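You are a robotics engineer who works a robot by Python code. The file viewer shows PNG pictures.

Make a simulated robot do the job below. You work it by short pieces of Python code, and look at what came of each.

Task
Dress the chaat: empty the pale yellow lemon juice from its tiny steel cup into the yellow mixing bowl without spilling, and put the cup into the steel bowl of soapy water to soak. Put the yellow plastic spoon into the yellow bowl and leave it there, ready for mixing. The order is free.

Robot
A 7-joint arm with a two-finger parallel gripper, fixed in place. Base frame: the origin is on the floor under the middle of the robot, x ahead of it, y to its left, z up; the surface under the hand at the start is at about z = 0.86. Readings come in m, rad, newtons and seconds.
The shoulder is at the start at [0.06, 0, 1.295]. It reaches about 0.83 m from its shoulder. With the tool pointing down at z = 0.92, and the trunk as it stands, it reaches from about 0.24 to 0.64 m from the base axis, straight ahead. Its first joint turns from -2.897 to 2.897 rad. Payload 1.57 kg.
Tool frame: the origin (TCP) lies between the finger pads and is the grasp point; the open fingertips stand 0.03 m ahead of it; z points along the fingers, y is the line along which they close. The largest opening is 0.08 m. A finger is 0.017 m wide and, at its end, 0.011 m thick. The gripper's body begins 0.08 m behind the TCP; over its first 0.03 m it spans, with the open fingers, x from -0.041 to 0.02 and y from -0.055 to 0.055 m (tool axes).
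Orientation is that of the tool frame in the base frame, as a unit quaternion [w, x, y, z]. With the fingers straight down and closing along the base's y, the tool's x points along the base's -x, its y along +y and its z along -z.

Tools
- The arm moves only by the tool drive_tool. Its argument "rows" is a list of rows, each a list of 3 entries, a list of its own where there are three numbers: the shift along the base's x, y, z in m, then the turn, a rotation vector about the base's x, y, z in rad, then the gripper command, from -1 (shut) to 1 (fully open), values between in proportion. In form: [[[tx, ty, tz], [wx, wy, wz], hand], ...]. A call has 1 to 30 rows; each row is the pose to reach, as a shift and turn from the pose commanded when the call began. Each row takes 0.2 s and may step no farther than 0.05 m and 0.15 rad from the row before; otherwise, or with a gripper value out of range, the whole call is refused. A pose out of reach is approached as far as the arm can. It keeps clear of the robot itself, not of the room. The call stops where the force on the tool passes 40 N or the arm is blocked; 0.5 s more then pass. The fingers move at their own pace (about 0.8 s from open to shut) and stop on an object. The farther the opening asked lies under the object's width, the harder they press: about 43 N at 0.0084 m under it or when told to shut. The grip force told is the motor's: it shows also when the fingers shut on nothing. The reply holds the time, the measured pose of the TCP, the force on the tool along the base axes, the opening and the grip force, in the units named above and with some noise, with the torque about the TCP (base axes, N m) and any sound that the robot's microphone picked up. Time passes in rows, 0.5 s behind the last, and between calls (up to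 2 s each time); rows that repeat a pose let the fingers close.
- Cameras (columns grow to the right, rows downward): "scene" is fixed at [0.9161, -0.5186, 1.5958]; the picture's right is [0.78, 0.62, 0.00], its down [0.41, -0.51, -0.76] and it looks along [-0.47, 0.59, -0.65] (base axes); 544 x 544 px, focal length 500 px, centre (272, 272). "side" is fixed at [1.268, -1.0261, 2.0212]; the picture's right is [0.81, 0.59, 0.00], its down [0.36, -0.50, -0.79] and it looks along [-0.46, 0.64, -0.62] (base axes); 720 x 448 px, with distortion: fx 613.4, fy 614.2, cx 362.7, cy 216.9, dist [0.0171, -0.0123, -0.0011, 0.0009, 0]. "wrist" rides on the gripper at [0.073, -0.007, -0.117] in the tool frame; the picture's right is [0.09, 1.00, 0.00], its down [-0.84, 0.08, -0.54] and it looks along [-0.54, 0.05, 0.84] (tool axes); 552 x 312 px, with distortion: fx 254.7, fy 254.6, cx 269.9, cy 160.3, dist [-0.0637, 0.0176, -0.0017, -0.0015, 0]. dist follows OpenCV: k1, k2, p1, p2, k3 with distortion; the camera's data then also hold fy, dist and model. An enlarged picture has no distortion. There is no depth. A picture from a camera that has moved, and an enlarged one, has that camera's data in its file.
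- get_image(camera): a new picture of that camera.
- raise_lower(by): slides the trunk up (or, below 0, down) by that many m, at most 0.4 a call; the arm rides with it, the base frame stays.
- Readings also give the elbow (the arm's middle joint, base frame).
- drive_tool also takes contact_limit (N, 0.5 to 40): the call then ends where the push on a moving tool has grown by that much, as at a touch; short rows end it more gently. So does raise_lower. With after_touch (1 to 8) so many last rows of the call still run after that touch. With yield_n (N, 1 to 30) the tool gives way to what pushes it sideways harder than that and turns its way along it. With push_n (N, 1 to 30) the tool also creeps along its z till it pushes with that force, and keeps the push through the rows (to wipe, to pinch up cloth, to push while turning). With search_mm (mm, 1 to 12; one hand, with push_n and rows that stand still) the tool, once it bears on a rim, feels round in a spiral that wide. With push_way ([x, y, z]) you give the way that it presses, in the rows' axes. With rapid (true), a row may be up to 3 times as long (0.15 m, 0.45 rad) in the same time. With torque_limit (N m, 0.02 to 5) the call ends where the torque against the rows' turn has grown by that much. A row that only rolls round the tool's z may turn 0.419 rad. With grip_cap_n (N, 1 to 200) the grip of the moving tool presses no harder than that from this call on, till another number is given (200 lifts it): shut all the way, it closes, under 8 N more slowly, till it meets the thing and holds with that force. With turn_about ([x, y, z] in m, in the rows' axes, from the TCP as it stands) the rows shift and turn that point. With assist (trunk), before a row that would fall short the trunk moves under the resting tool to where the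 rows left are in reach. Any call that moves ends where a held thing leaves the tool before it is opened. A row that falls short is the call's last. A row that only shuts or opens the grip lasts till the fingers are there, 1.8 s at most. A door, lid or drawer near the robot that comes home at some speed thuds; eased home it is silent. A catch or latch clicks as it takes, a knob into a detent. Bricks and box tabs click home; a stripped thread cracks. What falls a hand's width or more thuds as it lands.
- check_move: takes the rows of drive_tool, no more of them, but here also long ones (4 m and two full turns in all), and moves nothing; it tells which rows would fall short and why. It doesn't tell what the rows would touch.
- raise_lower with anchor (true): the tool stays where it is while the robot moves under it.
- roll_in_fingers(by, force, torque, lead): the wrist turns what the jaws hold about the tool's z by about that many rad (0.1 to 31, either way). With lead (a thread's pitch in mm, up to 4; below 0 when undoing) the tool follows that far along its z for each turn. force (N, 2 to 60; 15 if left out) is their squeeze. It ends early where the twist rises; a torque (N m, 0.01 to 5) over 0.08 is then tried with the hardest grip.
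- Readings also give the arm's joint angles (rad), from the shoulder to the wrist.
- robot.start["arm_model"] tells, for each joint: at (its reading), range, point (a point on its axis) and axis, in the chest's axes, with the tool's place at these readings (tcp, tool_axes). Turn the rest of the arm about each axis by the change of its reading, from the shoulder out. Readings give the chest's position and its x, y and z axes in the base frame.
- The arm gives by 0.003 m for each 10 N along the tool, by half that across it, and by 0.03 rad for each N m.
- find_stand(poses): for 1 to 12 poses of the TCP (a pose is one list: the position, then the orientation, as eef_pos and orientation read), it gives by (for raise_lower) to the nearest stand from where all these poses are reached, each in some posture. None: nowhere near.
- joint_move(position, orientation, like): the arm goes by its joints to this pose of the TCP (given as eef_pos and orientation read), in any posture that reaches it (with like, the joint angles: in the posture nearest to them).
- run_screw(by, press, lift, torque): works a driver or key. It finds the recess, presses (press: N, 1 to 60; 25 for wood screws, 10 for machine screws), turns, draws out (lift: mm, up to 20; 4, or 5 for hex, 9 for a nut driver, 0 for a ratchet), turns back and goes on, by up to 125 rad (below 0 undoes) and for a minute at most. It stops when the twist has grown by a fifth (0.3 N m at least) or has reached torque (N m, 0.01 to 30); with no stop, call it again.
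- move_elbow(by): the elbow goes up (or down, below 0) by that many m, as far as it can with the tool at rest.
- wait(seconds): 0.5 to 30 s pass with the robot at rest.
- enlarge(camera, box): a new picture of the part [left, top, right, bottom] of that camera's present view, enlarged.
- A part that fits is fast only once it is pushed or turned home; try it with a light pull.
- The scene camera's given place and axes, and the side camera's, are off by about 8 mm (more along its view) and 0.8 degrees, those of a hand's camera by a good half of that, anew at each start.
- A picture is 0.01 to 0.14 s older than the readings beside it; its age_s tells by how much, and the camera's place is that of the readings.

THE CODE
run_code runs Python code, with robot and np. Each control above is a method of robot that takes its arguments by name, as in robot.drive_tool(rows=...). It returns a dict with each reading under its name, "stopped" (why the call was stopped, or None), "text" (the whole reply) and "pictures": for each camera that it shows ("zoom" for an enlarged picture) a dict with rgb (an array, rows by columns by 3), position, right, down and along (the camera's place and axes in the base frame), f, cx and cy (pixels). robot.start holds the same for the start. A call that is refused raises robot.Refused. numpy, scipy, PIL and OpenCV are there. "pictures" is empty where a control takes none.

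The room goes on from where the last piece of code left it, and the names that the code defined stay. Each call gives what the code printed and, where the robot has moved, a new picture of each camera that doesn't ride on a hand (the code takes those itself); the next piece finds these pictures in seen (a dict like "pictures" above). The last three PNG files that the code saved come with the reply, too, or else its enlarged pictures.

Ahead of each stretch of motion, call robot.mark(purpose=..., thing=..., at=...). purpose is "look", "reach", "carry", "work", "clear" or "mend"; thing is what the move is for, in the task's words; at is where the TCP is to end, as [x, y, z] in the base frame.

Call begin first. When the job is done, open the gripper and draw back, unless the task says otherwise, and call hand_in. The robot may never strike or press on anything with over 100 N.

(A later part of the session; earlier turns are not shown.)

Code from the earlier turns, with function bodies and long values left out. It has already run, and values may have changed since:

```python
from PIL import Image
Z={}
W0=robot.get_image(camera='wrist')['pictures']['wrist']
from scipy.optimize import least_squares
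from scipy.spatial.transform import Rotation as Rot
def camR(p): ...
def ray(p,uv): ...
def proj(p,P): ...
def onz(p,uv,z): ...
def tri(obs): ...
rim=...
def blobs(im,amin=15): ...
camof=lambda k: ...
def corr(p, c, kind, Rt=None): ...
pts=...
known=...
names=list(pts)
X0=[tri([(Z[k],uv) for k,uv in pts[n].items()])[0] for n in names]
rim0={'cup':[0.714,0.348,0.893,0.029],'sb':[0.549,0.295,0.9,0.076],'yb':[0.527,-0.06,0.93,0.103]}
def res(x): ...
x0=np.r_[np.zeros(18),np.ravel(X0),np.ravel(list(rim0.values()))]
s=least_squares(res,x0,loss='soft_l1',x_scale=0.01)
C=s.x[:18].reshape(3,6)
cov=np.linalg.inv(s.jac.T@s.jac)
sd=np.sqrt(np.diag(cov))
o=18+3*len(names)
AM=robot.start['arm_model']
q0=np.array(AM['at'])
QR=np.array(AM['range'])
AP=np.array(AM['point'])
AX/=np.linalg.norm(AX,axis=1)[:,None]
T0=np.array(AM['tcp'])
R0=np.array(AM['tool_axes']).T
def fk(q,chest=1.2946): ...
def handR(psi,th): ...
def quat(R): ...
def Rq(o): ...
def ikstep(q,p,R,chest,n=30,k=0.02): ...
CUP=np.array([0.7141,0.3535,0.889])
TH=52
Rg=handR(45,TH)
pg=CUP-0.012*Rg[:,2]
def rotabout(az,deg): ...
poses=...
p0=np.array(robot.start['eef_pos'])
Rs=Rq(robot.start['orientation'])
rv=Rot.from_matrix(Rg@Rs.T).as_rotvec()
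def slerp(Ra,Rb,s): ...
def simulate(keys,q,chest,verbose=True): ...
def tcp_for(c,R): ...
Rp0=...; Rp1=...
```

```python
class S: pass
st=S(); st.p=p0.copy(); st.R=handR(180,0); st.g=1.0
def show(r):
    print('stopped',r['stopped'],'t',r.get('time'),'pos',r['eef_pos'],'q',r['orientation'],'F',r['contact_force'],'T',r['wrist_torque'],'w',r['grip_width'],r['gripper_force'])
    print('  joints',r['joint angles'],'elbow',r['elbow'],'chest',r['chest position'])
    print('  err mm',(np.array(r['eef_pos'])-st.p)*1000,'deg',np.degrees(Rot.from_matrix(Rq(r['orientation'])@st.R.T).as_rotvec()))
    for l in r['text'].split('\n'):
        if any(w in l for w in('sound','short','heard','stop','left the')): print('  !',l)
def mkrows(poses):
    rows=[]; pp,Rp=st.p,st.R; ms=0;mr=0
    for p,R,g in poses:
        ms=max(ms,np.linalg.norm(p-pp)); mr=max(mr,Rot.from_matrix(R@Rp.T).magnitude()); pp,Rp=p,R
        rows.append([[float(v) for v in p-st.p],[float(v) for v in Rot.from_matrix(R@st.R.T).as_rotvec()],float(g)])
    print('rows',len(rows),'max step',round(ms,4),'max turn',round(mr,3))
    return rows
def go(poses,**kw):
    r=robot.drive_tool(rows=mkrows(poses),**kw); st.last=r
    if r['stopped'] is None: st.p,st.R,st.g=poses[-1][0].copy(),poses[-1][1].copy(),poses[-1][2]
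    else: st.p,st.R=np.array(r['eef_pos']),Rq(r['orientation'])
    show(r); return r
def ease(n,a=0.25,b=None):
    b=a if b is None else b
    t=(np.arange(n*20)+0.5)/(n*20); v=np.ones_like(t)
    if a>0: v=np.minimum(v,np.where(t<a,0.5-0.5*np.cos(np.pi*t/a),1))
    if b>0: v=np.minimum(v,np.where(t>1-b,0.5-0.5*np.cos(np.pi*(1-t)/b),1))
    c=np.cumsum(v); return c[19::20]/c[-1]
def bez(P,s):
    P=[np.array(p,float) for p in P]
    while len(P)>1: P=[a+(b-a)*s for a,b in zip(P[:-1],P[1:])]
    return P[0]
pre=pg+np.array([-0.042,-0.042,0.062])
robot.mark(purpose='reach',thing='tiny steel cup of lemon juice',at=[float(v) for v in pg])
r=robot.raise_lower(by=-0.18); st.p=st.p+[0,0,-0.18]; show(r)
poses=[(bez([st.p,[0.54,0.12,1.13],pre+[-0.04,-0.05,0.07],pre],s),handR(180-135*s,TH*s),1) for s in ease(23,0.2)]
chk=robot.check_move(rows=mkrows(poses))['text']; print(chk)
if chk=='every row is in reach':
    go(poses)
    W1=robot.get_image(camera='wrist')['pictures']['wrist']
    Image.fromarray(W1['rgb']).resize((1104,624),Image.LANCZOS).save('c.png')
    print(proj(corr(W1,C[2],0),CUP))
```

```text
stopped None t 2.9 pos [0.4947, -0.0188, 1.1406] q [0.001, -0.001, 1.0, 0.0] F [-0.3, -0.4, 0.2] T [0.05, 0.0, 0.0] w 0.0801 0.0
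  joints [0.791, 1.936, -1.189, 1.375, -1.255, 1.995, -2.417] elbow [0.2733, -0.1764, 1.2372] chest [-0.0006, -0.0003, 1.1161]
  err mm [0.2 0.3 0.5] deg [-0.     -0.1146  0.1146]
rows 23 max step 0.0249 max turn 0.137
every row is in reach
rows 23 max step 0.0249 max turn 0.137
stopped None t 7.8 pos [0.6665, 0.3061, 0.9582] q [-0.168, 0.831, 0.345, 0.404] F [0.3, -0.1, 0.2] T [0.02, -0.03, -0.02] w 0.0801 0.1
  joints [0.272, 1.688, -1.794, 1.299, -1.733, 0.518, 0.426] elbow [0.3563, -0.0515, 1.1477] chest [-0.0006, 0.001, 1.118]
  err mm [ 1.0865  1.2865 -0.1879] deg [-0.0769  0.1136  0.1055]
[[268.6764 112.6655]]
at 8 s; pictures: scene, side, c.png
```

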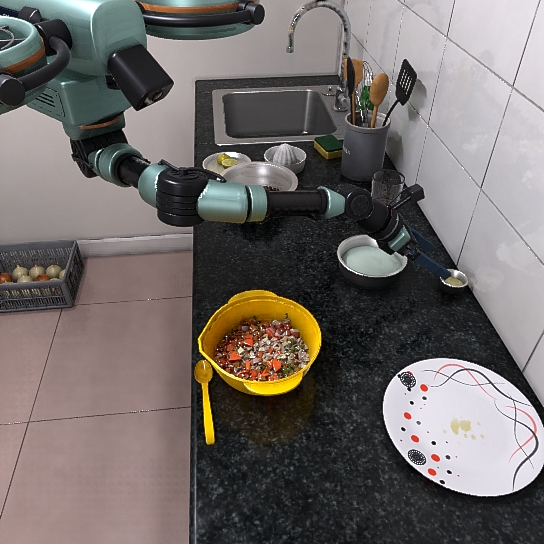

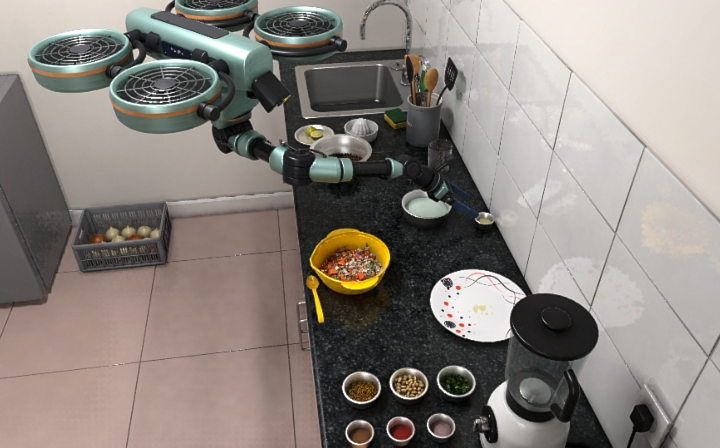

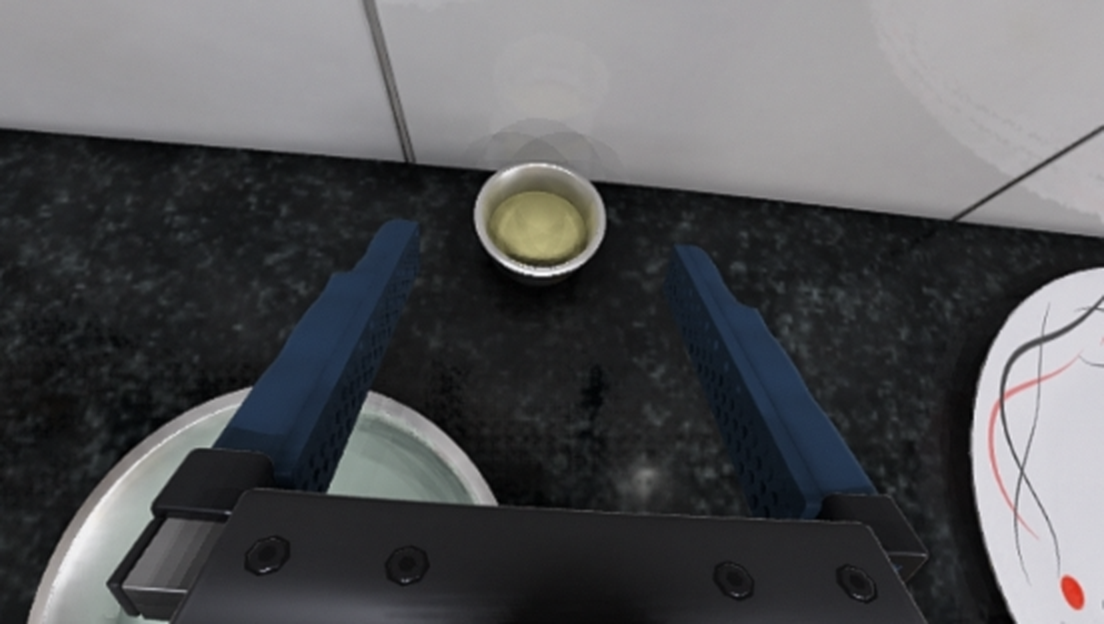

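```python
Z['cup1_w']=robot.enlarge(camera='wrist',box=[190,70,350,160])['pictures']['zoom']
Z['cup1_s']=robot.enlarge(camera='scene',box=[385,210,485,310])['pictures']['zoom']
Z['cup1_d']=robot.enlarge(camera='side',box=[410,170,530,245])['pictures']['zoom']
Image.fromarray(Z['cup1_w']['rgb']).resize((1104,630),Image.LANCZOS).save('a.png')
Image.fromarray(Z['cup1_s']['rgb']).resize((1088,1088),Image.LANCZOS).save('b.png')
Image.fromarray(Z['cup1_d']['rgb']).save('c.png')
print(Z['cup1_w']['rgb'].shape)
```

```text
(315, 552, 3)
at 8 s; pictures: a.png, b.png, c.png
```

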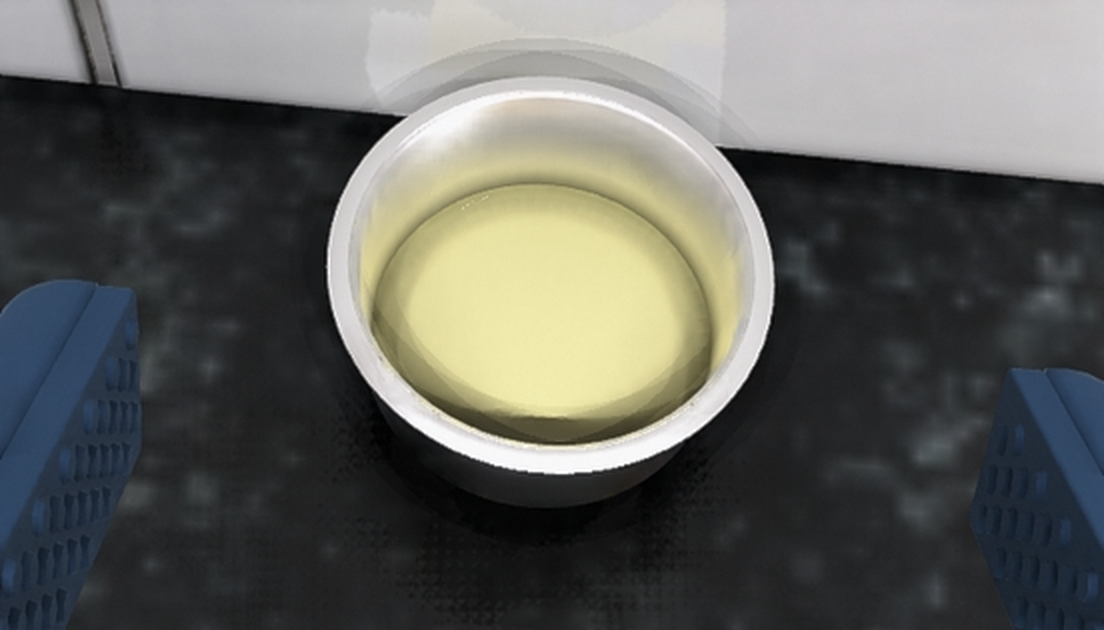

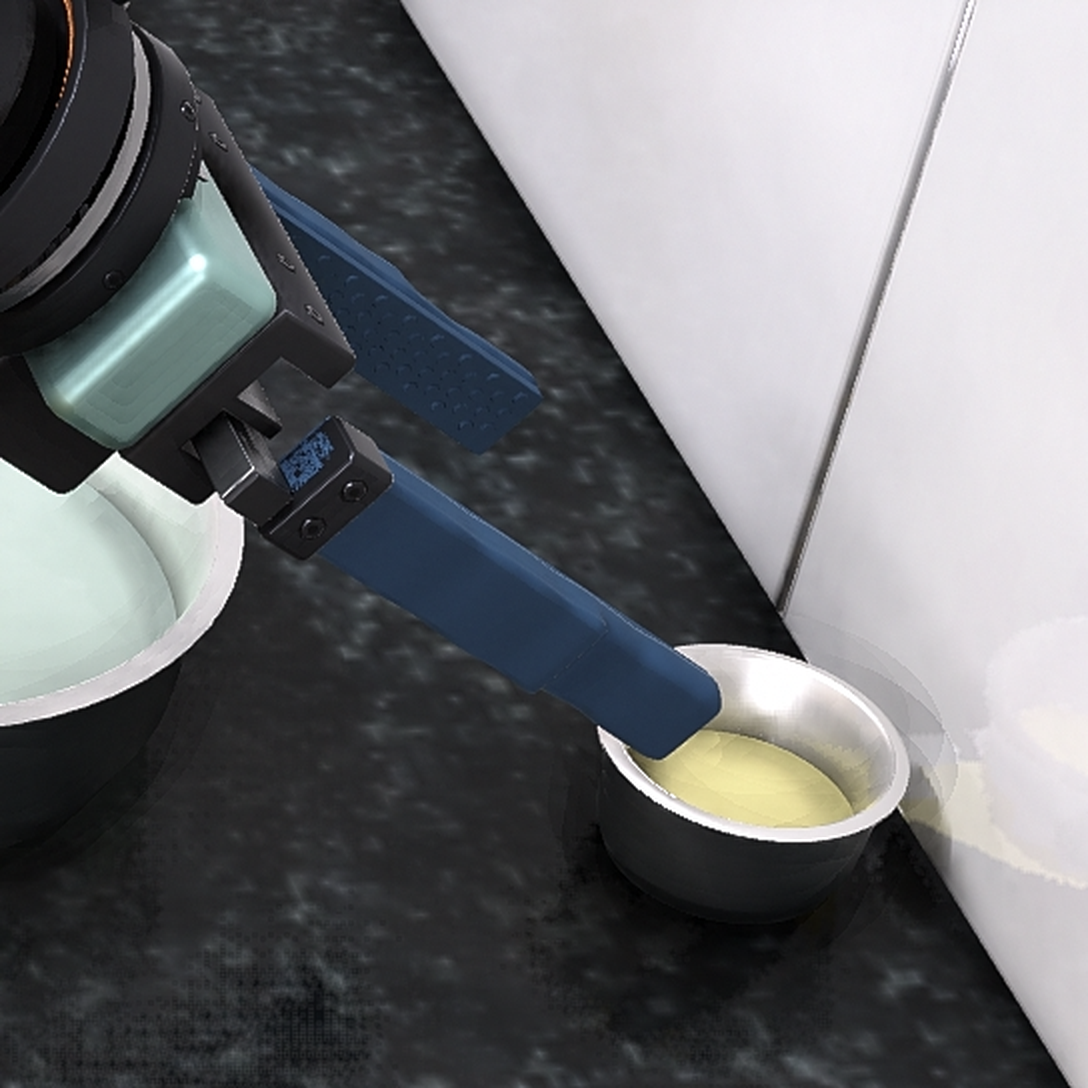

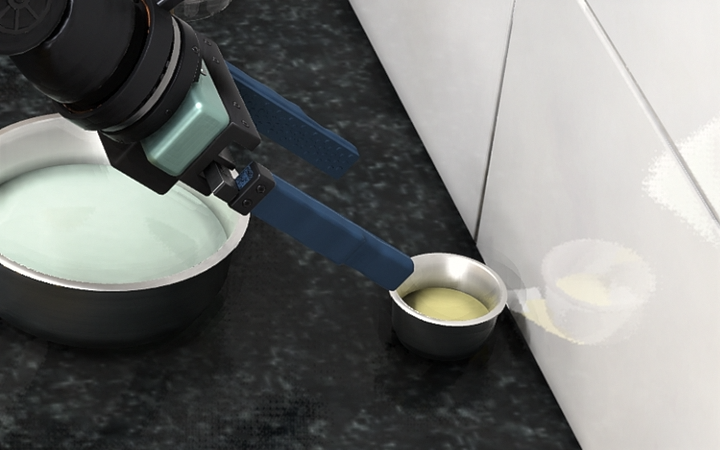

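```python
h=lambda L:[(u/2-0.25,v/2-0.25) for u,v in L]
rim['cup']['cup1_w']=h([(328,260),(355,172),(406,117),(545,77),(640,96),(718,145),(762,215),(775,285),(750,368),(680,441),(555,473),(450,449),(365,376)])
Z['W1_w']=W1
pts['j1']['cup1_w']=h([(108,87)])[0]; pts['j1']['cup1_s']=h([(783,615)])[0]
pts['j1']['cup_s']=(283,165); pts['j1']['cup_d']=(383,174);pts['j1']['cup_w']=(373,134)
pts['j2']['W1_w']=h([(951,220)])[0]
pts['r1']['W1_w']=h([(1072,592)])[0]
pm,Rm_=np.array(st.last['eef_pos']),Rq(st.last['orientation'])
tp=lambda v:pm+Rm_@np.array(v)
print('tool y',Rm_[:,1])
hw=0.0085
known2=[('cup1_w',h([(136,290)])[0],tp([hw,-0.04,0.03])),('cup1_w',h([(141,437)])[0],tp([-hw,-0.04,0.03])),
        ('cup1_w',h([(1009,369)])[0],tp([hw,0.04,0.03])),('cup1_w',h([(969,522)])[0],tp([-hw,0.04,0.03])),
        ('cup1_s',h([(542,402)])[0],tp([hw,-0.04,0.03])),('cup1_s',h([(484,454)])[0],tp([-hw,-0.04,0.03])),
        ('cup1_d',(359,155),tp([hw,-0.04,0.03])),('cup1_d',(337,178),tp([-hw,-0.04,0.03]))]
for k,uv,P in known2: print(k,uv,proj(corr(Z[k],C[camof(k)],0),P)[0])
known=known[:4]+known2
s=least_squares(res,s.x,loss='soft_l1',x_scale=0.01)
C=s.x[:18].reshape(3,6); print(C, s.cost, len(s.fun))
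cov=np.linalg.inv(s.jac.T@s.jac); sd=np.sqrt(np.diag(cov))
for i,n in enumerate(names): print(n,s.x[18+3*i:21+3*i],sd[18+3*i:21+3*i])
for i,n in enumerate(rim): print(n,s.x[o+4*i:o+4*i+4],sd[o+4*i:o+4*i+4])
for k,uv,P in known2: print(k,uv,proj(corr(Z[k],C[camof(k)],0),P)[0])
q=s.x[o:o+4]
for k,p in rim['cup'].items():
    P=np.array([onz(corr(Z[k],C[camof(k)],0),uv,q[2])[:2] for uv in p]); r=least_squares(lambda q:np.linalg.norm(P-q[:2],axis=1)-q[2],[*P.mean(0),0.03]); print(k,r.x)
```

```text
tool y [ 0.7084 -0.7058 -0.0005]
cup1_w (67.75, 144.75) [ 63.2693 161.084 ]
cup1_w (70.25, 218.25) [ 66.497  242.0758]
cup1_w (504.25, 184.25) [489.4393 198.431 ]
cup1_w (484.25, 260.75) [469.8862 275.4222]
cup1_s (270.75, 200.75) [275.3096 197.2766]
cup1_s (241.75, 226.75) [241.9114 226.4744]
cup1_d (359, 155) [361.9723 154.5325]
cup1_d (337, 178) [338.556  178.2215]
[[-0.0015  0.0016  0.0143 -0.0064 -0.0035  0.0025]
 [ 0.0006 -0.0015  0.0005 -0.0006 -0.0014  0.0051]
 [-0.0032  0.0026  0.0002  0.0041 -0.0057  0.0047]] 43.03378455441556 223
r1 [0.7863 0.0716 0.8665] [0.0007 0.0006 0.001 ]
r2 [0.79  0.002 0.867] [0.0009 0.0007 0.0012]
r3 [ 0.8188 -0.0289  0.8672] [0.0009 0.0007 0.0013]
r4 [ 0.8582 -0.0386  0.8663] [0.001  0.0007 0.0013]
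r5 [ 0.8645 -0.0693  0.8759] [0.0011 0.0008 0.0014]
x1 [0.8754 0.1506 0.8714] [0.0013 0.0066 0.0065]
j1 [0.6961 0.432  0.8598] [0.0006 0.0012 0.0016]
j2 [0.9105 0.2169 0.8607] [0.0011 0.0014 0.0018]
se [ 0.5687 -0.2365  0.8613] [0.0018 0.0015 0.0026]
on [ 0.5305 -0.0796  0.8884] [0.0062 0.0074 0.0107]
wh [ 0.4954 -0.0788  0.8899] [0.0014 0.0014 0.0021]
pu [ 0.465  -0.0327  0.8889] [0.0014 0.0015 0.0023]
lime [-0.0525  0.4682  0.8862] [0.0302 0.0321 0.0234]
cup [0.7154 0.3548 0.8894 0.0294] [0.0004 0.0005 0.0009 0.0001]
sb [0.5501 0.2912 0.9098 0.0753] [0.0005 0.001  0.001  0.0003]
yb [ 0.5306 -0.0604  0.9381  0.1022] [0.0013 0.0013 0.0017 0.0007]
cup1_w (67.75, 144.75) [ 69.2743 144.0678]
cup1_w (70.25, 218.25) [ 71.8877 227.1403]
cup1_w (504.25, 184.25) [500.57   183.1239]
cup1_w (484.25, 260.75) [479.9514 261.8414]
cup1_s (270.75, 200.75) [271.7045 198.2698]
cup1_s (241.75, 226.75) [238.254  227.3294]
cup1_d (359, 155) [359.2262 155.394 ]
cup1_d (337, 178) [335.7528 178.9934]
cup_s [0.7154 0.3548 0.0292]
cup_d [0.7154 0.3549 0.0293]
cup_w [0.7154 0.3546 0.0297]
cup1_w [0.7154 0.3548 0.0294]
at 8 s; pictures: none, as the robot has not moved
```

```python
CUP=s.x[o:o+3].copy(); SB=s.x[o+4:o+7].copy(); YB=s.x[o+8:o+11].copy()
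pg=CUP-0.012*Rg[:,2]+[-0.0005,-0.0005,-0.0005]
robot.mark(purpose='reach',thing='tiny steel cup of lemon juice',at=[float(v) for v in pg])
a=st.p.copy()
poses=[(a+(pg-a)*t,Rg,1-0.2*t) for t in ease(8,0.3,0.5)]
go(poses)
Z['g_w']=robot.enlarge(camera='wrist',box=[170,70,370,200])['pictures']['zoom']
Z['g_s']=robot.enlarge(camera='scene',box=[385,220,485,320])['pictures']['zoom']
Image.fromarray(Z['g_w']['rgb']).resize((1104,630),Image.LANCZOS).save('a.png')
Image.fromarray(Z['g_s']['rgb']).resize((816,816),Image.LANCZOS).save('b.png')
```

```text
rows 8 max step 0.0181 max turn 0
stopped None t 9.8 pos [0.7091, 0.3482, 0.8952] q [-0.17, 0.83, 0.345, 0.404] F [0.3, -0.2, -0.1] T [0.0, -0.04, 0.0] w 0.0719 0.1
  joints [0.002, 1.484, -1.731, 0.81, -1.557, 0.487, 0.044] elbow [0.359, 0.029, 1.087] chest [-0.0006, 0.001, 1.118]
  err mm [ 0.8707  0.6245 -1.0529] deg [0.1326 0.1461 0.2378]
at 10 s; pictures: scene, side, a.png, b.png
```

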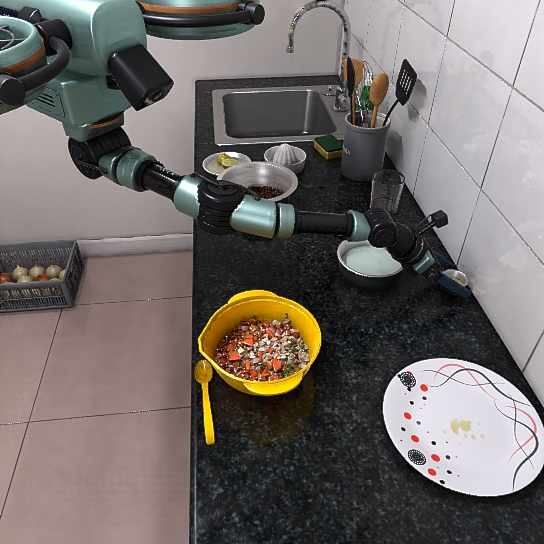

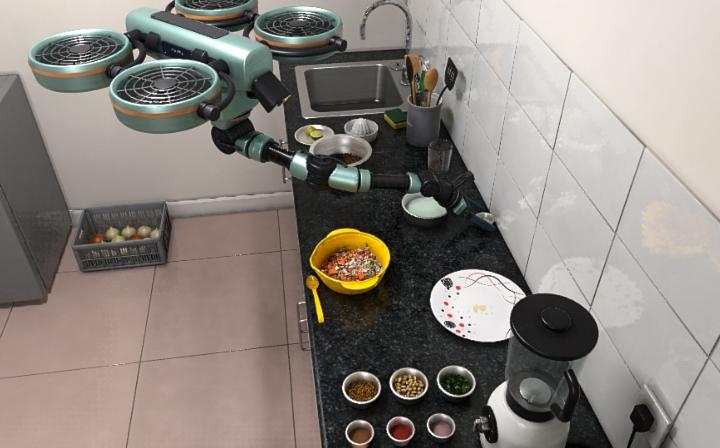

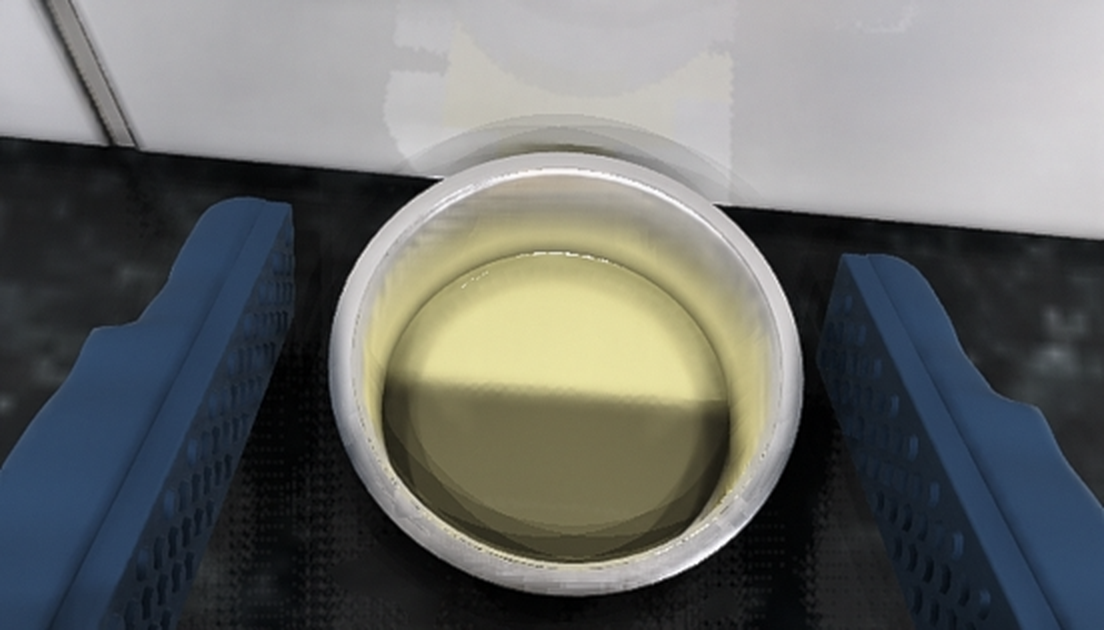

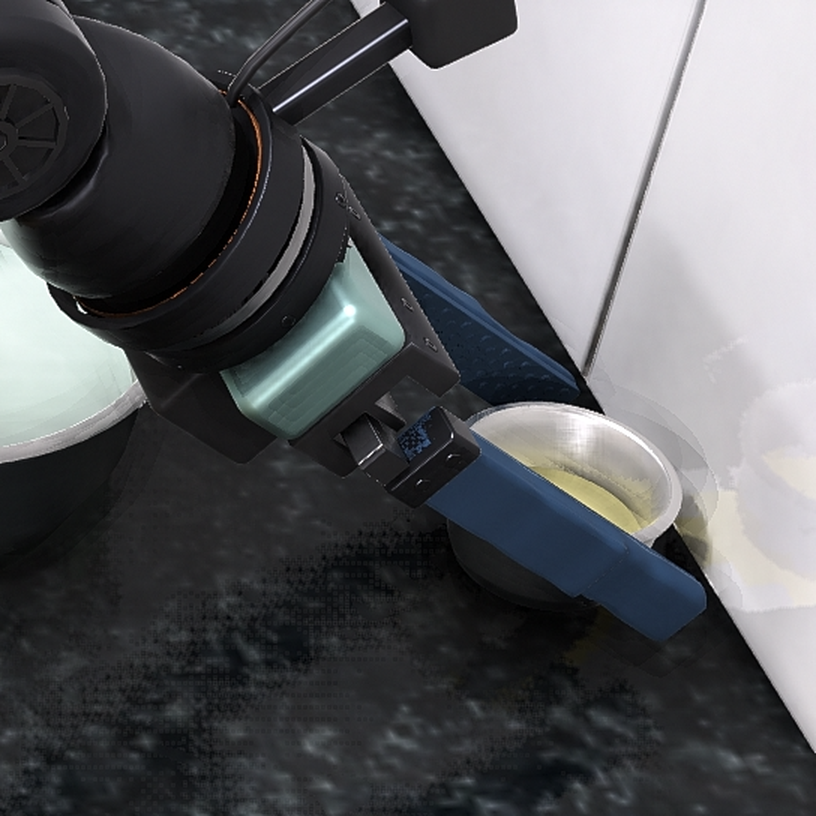

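```python
cw=corr(Z['g_w'],C[2],0)
pp=h([(329,365),(360,256),(443,177),(565,151),(712,202),(775,283),(803,390),(775,497),(690,571),(570,596),(440,560),(360,475)])
def fitrim(cam,pp,c0,r=0.0294):
    f=lambda c:[np.linalg.norm(onz(cam,uv,c[2])[:2]-c[:2])-r for uv in pp]
    rr=least_squares(f,c0); return rr.x,np.std(rr.fun)
c,e=fitrim(cw,pp,CUP); pm,Rm_=np.array(st.last['eef_pos']),Rq(st.last['orientation'])
ct=Rm_.T@(c-pm); print(c,e,'tool frame',ct)
if abs(ct[0])<0.004 and abs(ct[1])<0.0025:
    r=go([(st.p,st.R,-1)],grip_cap_n=28)
    Z['h_w']=robot.enlarge(camera='wrist',box=[170,70,370,200])['pictures']['zoom']
    Z['h_s']=robot.enlarge(camera='scene',box=[385,220,485,320])['pictures']['zoom']
    Image.fromarray(Z['h_w']['rgb']).resize((1104,630),Image.LANCZOS).save('a.png')
    Image.fromarray(Z['h_s']['rgb']).resize((816,816),Image.LANCZOS).save('b.png')
```

```text
[0.7161 0.3542 0.8883] 0.0002945758637410767 tool frame [0.0002 0.0008 0.0115]
rows 1 max step 0 max turn 0
stopped None t 10.9 pos [0.7092, 0.3481, 0.8952] q [-0.169, 0.83, 0.344, 0.405] F [0.4, -1.0, -0.1] T [-0.01, 0.0, -0.01] w 0.0573 25.8
  joints [0.002, 1.484, -1.731, 0.81, -1.557, 0.487, 0.044] elbow [0.359, 0.029, 1.087] chest [-0.0006, 0.001, 1.118]
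  err mm [ 0.9707  0.5245 -1.0529] deg [0.1233 0.0308 0.077 ]
at 11 s; pictures: scene, side, a.png, b.png
```

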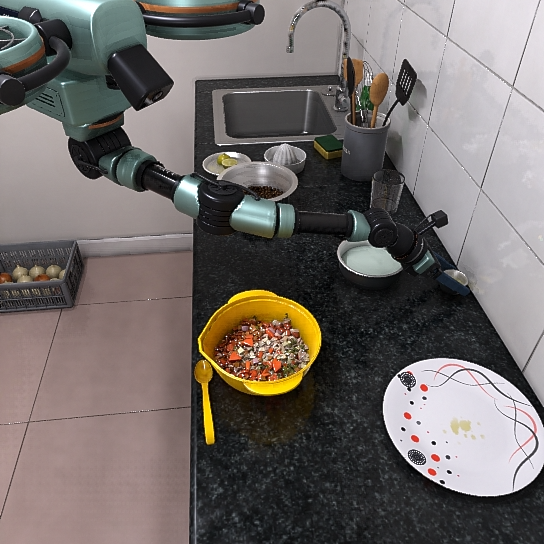

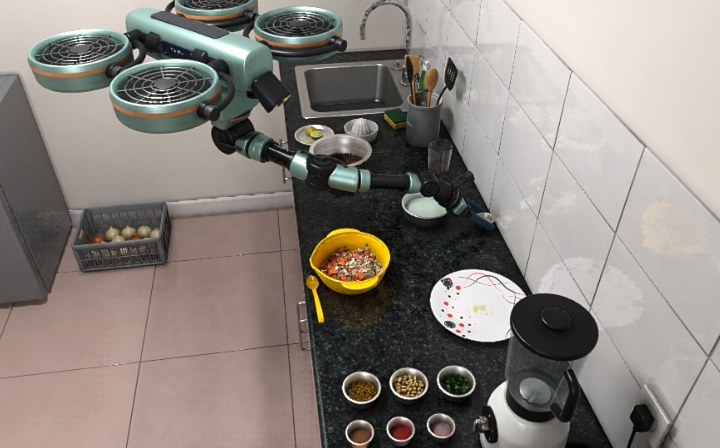

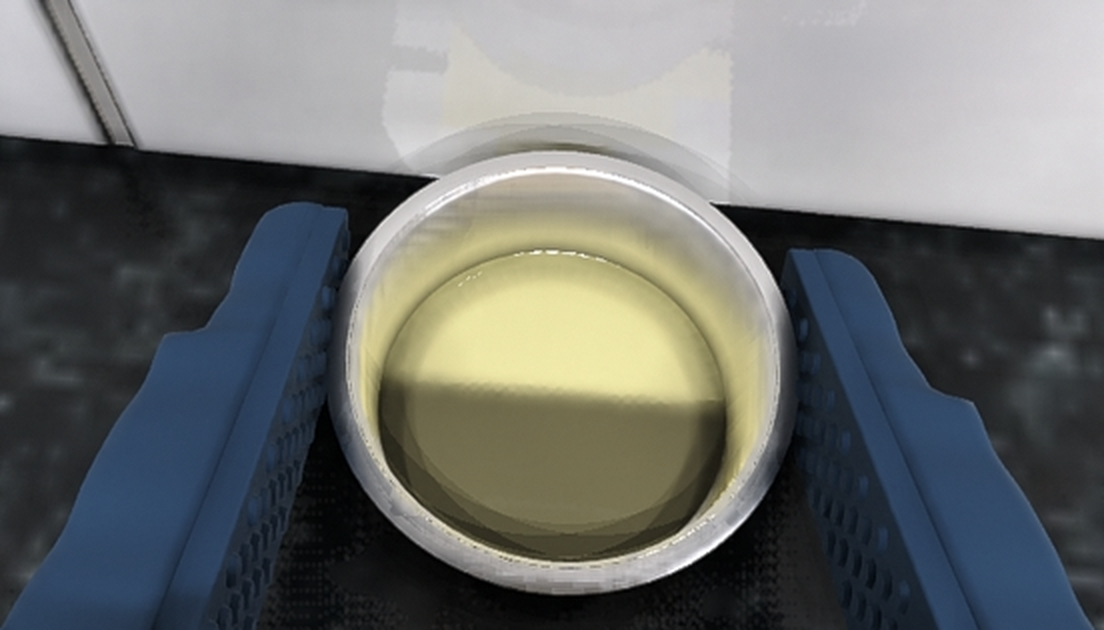

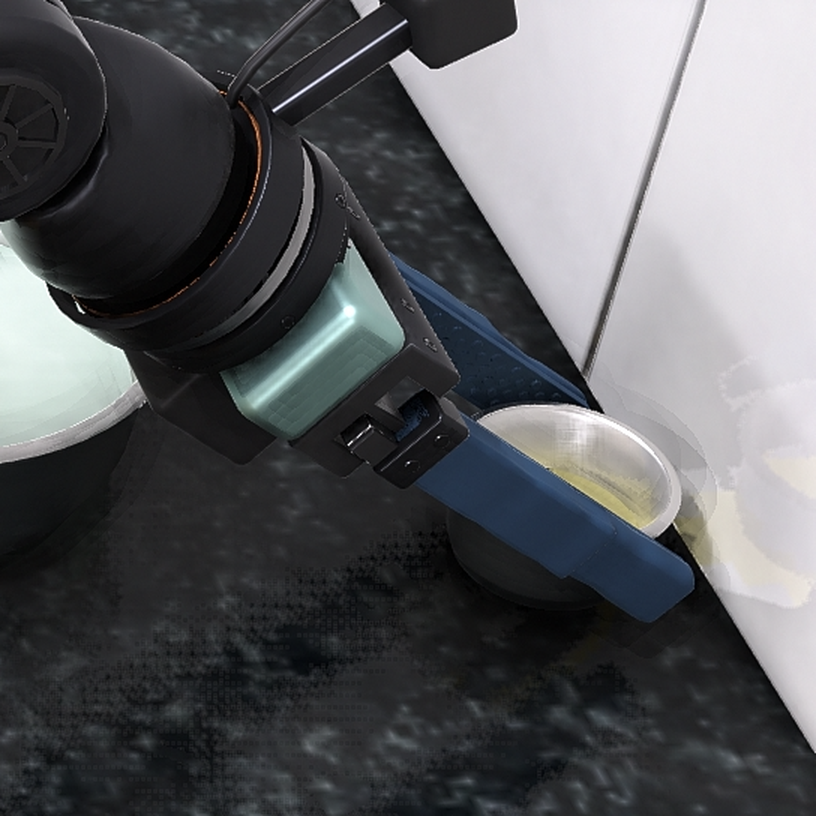

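```python
CT=np.array([0,0,0.0115]); PSI,AZ=85,100
d=np.array([np.cos(np.radians(AZ)),np.sin(np.radians(AZ)),0])
Rp0=handR(PSI,TH)
def pourpose(t):
    Q=rotabout(AZ,t); R=Q@Rp0
    lip=np.array([YB[0],YB[1],0])+d*(-0.012+0.012*min(t/100,1)); lip[2]=0.993-0.026*np.sin(np.radians(min(t,90)))
    c=lip-Q@(0.029*d); return c-R@CT,R
pp0,_=pourpose(0)
a=st.p.copy()
ctrl=[a,a+[-0.012,-0.012,0.075],a+[-0.04,-0.05,0.12],pp0+[0.06,0.16,0.01],pp0]
carry=[(bez(ctrl,t),handR(45+(PSI-45)*(t*t*(3-2*t)),TH),-1) for t in ease(24,0.35)]
ps=np.array([a]+[p for p,_,_ in carry]); print('acc',np.abs(np.diff(ps,2,axis=0)).max()/0.04)
# clearance of the camera and body above the bowl's rim
body=np.array([[x,y,z] for x in(0.055,0.095) for y in(-0.03,0.02) for z in(-0.14,-0.1)]+[[x,y,z] for x in(-0.041,0.02) for y in(-0.055,0.055) for z in(-0.11,-0.08)]+[[x,y,0.03] for x in(-0.0085,0.0085) for y in(-0.04,0.04)])
for t in (0,30,60,90,105,115):
    p,R=pourpose(t); B=p+body@R.T; i=B[:,2].argmin(); print(t,p,'lowest',B[i],np.linalg.norm(B[i,:2]-YB[:2]))
q=np.array(st.last['joint angles'])
simulate([(str(i),carry[i][:2]) for i in (5,11,17,23)]+[(str(t),pourpose(t)) for t in (30,60,90,115)],q,1.118)
rows=mkrows([carry[i] for i in range(1,24,2)]+[(*pourpose(t),-1) for t in range(10,121,10)])
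chk=robot.check_move(rows=rows)['text']; print(chk)
if chk=='every row is in reach':
    robot.mark(purpose='carry',thing='tiny steel cup of lemon juice',at=[float(v) for v in pp0])
    go(carry)
    W2=robot.get_image(camera='wrist')['pictures']['wrist']
    Image.fromarray(W2['rgb']).resize((1104,624),Image.LANCZOS).save('c.png')
    Z['k_w']=robot.enlarge(camera='wrist',box=[170,70,370,200])['pictures']['zoom']
    Image.fromarray(Z['k_w']['rgb']).resize((1104,630),Image.LANCZOS).save('a.png')
```

```text
acc 0.2198546366625996
0 [ 0.5369 -0.1098  1.0001] lowest [ 0.4987 -0.088   0.9749] 0.04218078510575974
30 [ 0.5348 -0.0978  1.005 ] lowest [ 0.4994 -0.092   0.9691] 0.04445390579654589
60 [ 0.5313 -0.0781  1.0067] lowest [ 0.4991 -0.0747  0.9677] 0.034600077819514456
90 [ 0.5272 -0.055   1.0048] lowest [ 0.4986 -0.072   0.9665] 0.03402347904100108
105 [ 0.5254 -0.0444  1.0016] lowest [ 0.4984 -0.0708  0.9677] 0.03383172885583645
115 [ 0.5244 -0.0387  0.9982] lowest [0.4683 0.082  0.9513] 0.15539478419180278
5 [ 0.09  1.51 -1.64  0.95 -1.64  0.57  0.08] err 0.0 elbow [0.36 0.   1.1 ] wrist [0.58 0.21 1.07]
11 [ 0.5   1.46 -1.37  1.26 -1.34  0.9  -0.51] err 0.0 elbow [ 0.34 -0.12  1.09] wrist [0.58 0.06 1.13]
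17 [ 0.96  1.39 -1.21  1.22 -1.02  1.5  -1.18] err 0.0 elbow [ 0.25 -0.23  1.07] wrist [ 0.55 -0.2   1.14]
23 [ 1.08  1.44 -1.27  1.1  -0.92  1.65 -1.38] err 0.0 elbow [ 0.23 -0.25  1.09] wrist [ 0.52 -0.29  1.14]
30 [ 1.12  1.68 -1.4   1.45 -1.17  1.48 -1.18] err 0.0 elbow [ 0.22 -0.26  1.15] wrist [ 0.5  -0.18  1.21]
60 [ 1.02  1.86 -1.49  1.72 -1.51  1.51 -0.87] err 0.0 elbow [ 0.24 -0.23  1.21] wrist [ 0.48 -0.05  1.22]
90 [ 0.75  1.95 -1.68  1.85 -1.82  1.75 -0.6 ] err 0.0 elbow [ 0.29 -0.17  1.23] wrist [0.46 0.07 1.18]
115 [ 0.44  1.99 -2.    1.83 -1.96  1.95 -0.45] err 0.0 elbow [ 0.32 -0.09  1.23] wrist [0.44 0.15 1.09]
rows 24 max step 0.0919 max turn 0.175
every row is in reach
rows 24 max step 0.0472 max turn 0.067
stopped stopped in row 14: the held thing left the tool; the commanded pose is now the measured one t 14.0 pos [0.6541, 0.2283, 0.9938] q [-0.231, 0.76, 0.478, 0.373] F [0.4, -0.5, -0.2] T [0.03, 0.01, 0.01] w 0.0225 0.0
  joints [0.496, 1.536, -1.475, 1.262, -1.248, 0.812, -0.503] elbow [0.3392, -0.1157, 1.1125] chest [-0.0007, 0.0006, 1.118]
  err mm [0. 0. 0.] deg [0. 0. 0.]
  ! stopped in row 14: the held thing left the tool; the commanded pose is now the measured one
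at 14 s; pictures: scene, side, c.png, a.png
```

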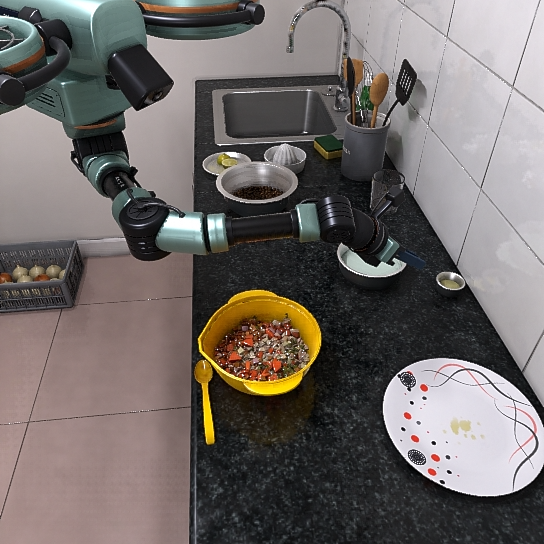

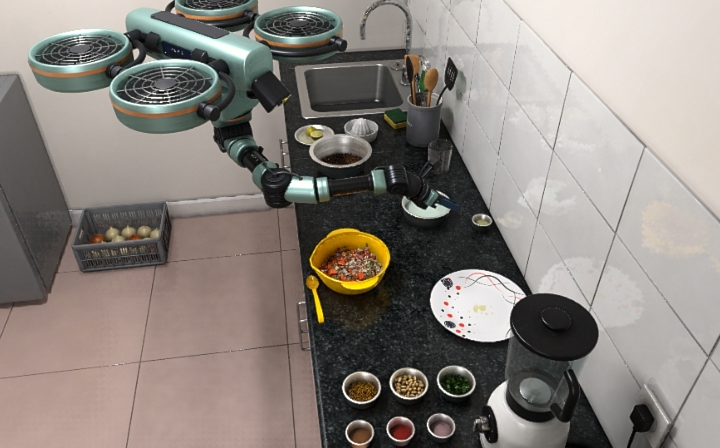

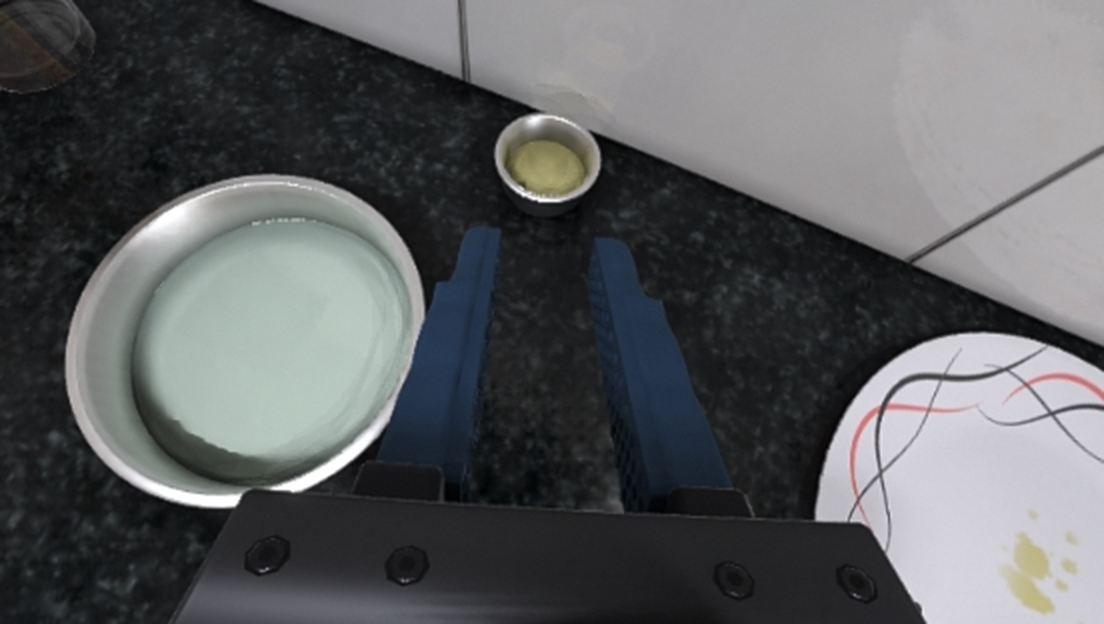

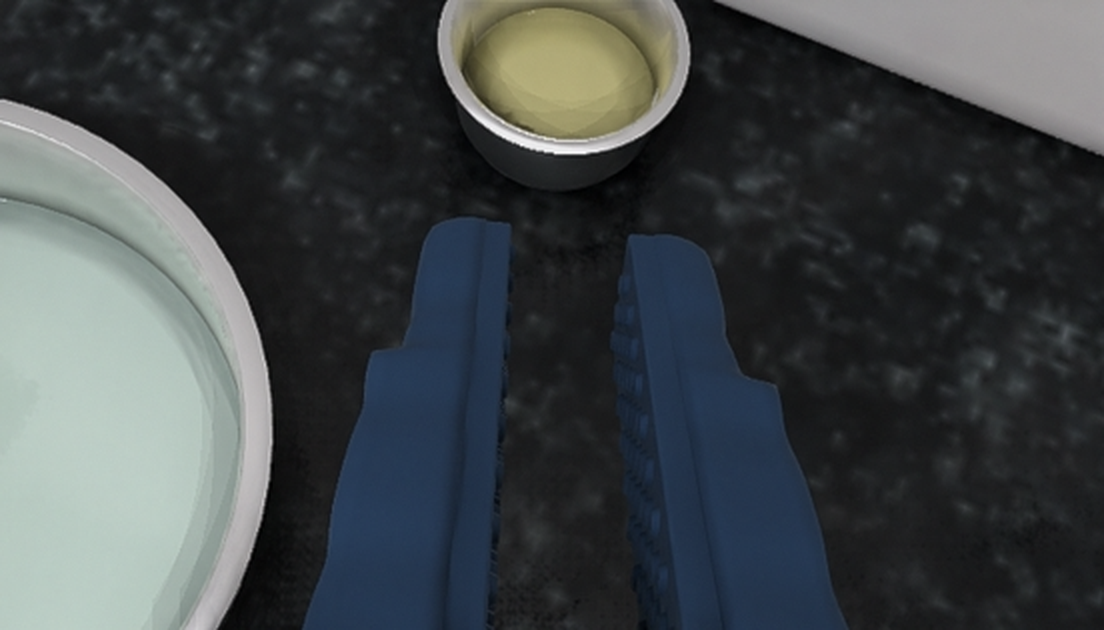

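```python
print(st.last['text'])
Z['m_w']=robot.enlarge(camera='wrist',box=[215,45,335,115])['pictures']['zoom']
Z['m_s']=robot.enlarge(camera='scene',box=[410,240,500,330])['pictures']['zoom']
Z['m_d']=robot.enlarge(camera='side',box=[445,180,525,260])['pictures']['zoom']
Image.fromarray(Z['m_w']['rgb']).resize((1104,630),Image.LANCZOS).save('a.png')
Image.fromarray(np.hstack([Z['cup_s']['rgb'],Z['m_s']['rgb']])).save('b.png')
Image.fromarray(np.vstack([Z['cup_d']['rgb'],Z['m_d']['rgb']])).save('c.png')
for i,(p,R,g) in enumerate(carry[:15]): print(i+1,p+R@CT)
```

```text
time: 14.0
eef_pos: [0.6541, 0.2283, 0.9938]
orientation: [-0.231, 0.76, 0.478, 0.373]
contact_force: [0.4, -0.5, -0.2]
wrist_torque: [0.03, 0.01, 0.01]
grip_width: 0.0225
gripper_force: 0.0
joint angles: [0.496, 1.536, -1.475, 1.262, -1.248, 0.812, -0.503]
elbow: [0.3392, -0.1157, 1.1125]
joints allow a turn about the tool's z of: [4.189, -2.443]
trunk travel left (down, up): [-0.492, 0.498]
chest position: [-0.0007, 0.0006, 1.118]
chest axes: [[1.0, -0.0001, 0.0], [0.0001, 1.0, 0.0005], [0.0, -0.0005, 1.0]]
stopped in row 14: the held thing left the tool; the commanded pose is now the measured one
1 [0.7146 0.3539 0.8894]
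2 [0.7144 0.3537 0.8909]
3 [0.7137 0.353  0.8948]
4 [0.7124 0.3516 0.9017]
5 [0.7102 0.349  0.9115]
6 [0.7067 0.3444 0.9238]
7 [0.7018 0.3366 0.9373]
8 [0.6953 0.3247 0.9506]
9 [0.6872 0.3083 0.9626]
10 [0.6779 0.2873 0.9728]
11 [0.6673 0.2615 0.9812]
12 [0.6555 0.2311 0.9879]
13 [0.6426 0.1963 0.9929]
14 [0.6286 0.1574 0.9963]
15 [0.6137 0.1153 0.9982]
at 15 s; pictures: a.png, b.png, c.png
```

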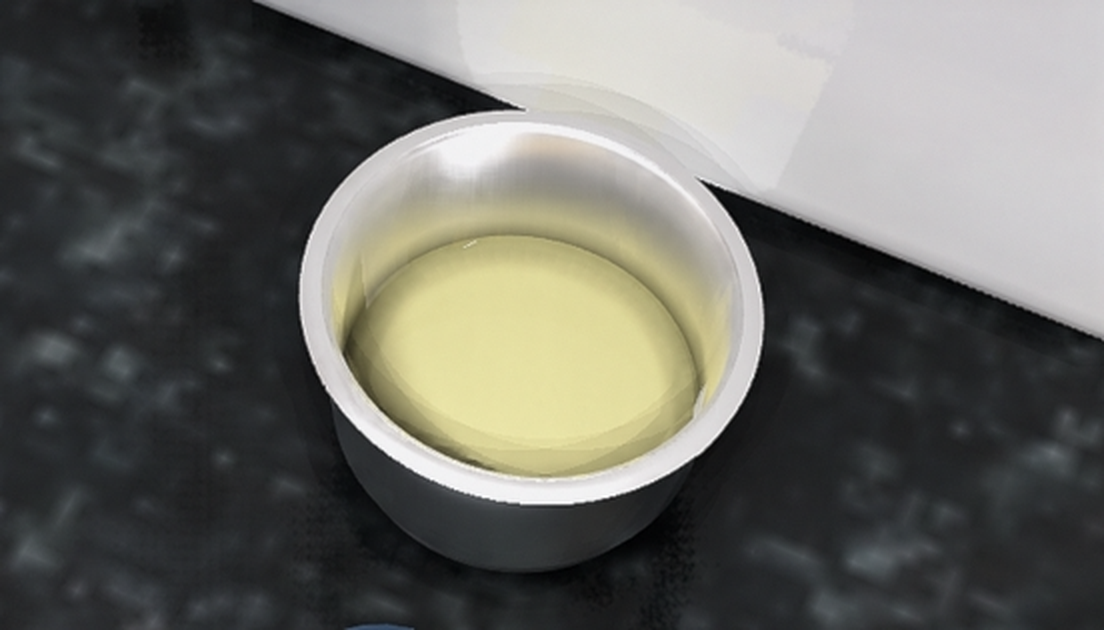

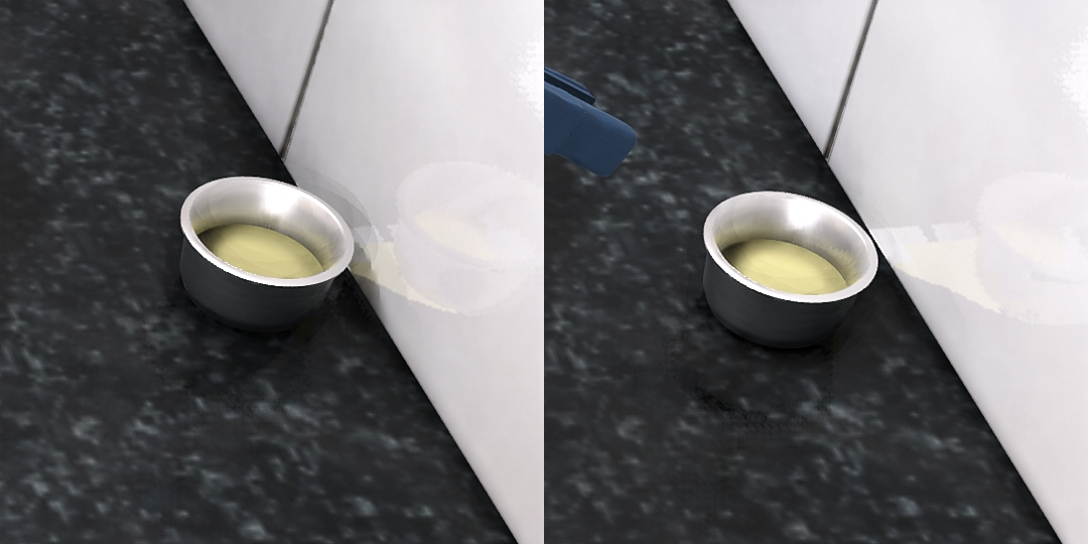

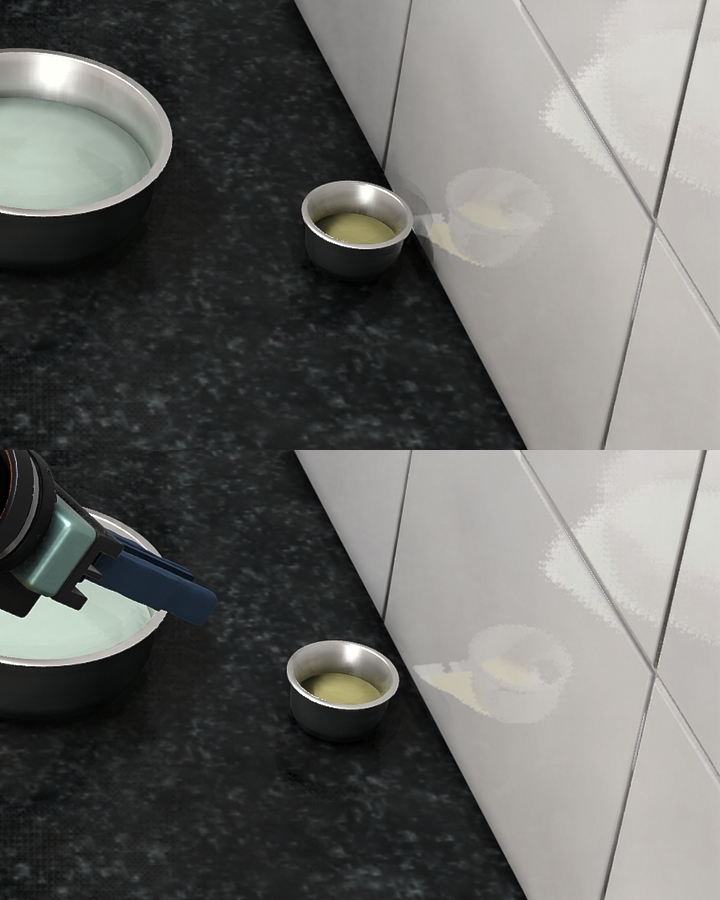

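```python
cm=corr(Z['m_w'],C[2],0)
ppm=h([(299,297),(335,187),(420,126),(525,110),(620,130),(697,178),(745,242),(764,318),(745,400),(690,464),(548,504),(420,474),(335,402)])
c_w,e=fitrim(cm,ppm,CUP); print('wrist',c_w,e)
pps=[(703-544,233),(717-544,204),(768-544,192),(822-544,204),(864-544,230),(878-544,262),(858-544,293),(810-544,302),(752-544,287),(717-544,261)]
for cam,pp_ in ((cm,ppm),(corr(Z['m_s'],C[0],0),pps)):
    P=np.array([onz(cam,uv,0.889)[:2] for uv in pp_]); print(least_squares(lambda q:np.linalg.norm(P-q[:2],axis=1)-q[2],[*P.mean(0),0.03]).x)
def level(cam,pp,c):
    rr=least_squares(lambda q:[np.linalg.norm(onz(cam,uv,q[0])[:2]-c[:2])-q[1] for uv in pp],[0.875,0.024]); return c[2]-rr.x[0],rr.x[1],np.std(rr.fun)
c1=corr(Z['cup1_w'],C[2],0); cc,_=fitrim(c1,rim['cup']['cup1_w'],CUP)
print('before',level(c1,h([(372,320),(395,250),(460,199),(540,184),(620,202),(680,252),(711,335)]),cc))
print('after',level(cm,h([(350,340),(380,288),(440,247),(510,235),(590,252),(660,305),(698,380)]),c_w))
A=robot.start['pictures']['scene']['rgb'].astype(float); B=robot.get_image(camera='scene')['pictures']['scene']['rgb'].astype(float)
g=lambda im:np.clip(255*(im/255)**0.5,0,255).astype(np.uint8)
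Image.fromarray(np.hstack([g(A)[230:380,370:520],g(B)[230:380,370:520]])).resize((1200,600),Image.LANCZOS).save('a.png')
Z['n_w']=robot.enlarge(camera='wrist',box=[170,20,450,180])['pictures']['zoom']
Image.fromarray(g(Z['n_w']['rgb'].astype(float))).resize((1104,630),Image.LANCZOS).save('b.png')
```

```text
wrist [0.7121 0.3425 0.889 ] 0.00012982204465958983
[0.7121 0.3425 0.0294]
[0.713  0.3426 0.0292]
before (np.float64(0.01764362742101755), np.float64(0.02398763114340833), np.float64(0.00013546147454167958))
after (np.float64(0.017381748236673267), np.float64(0.02352815221770437), np.float64(0.00021054881166875761))
at 15 s; pictures: a.png, b.png
```

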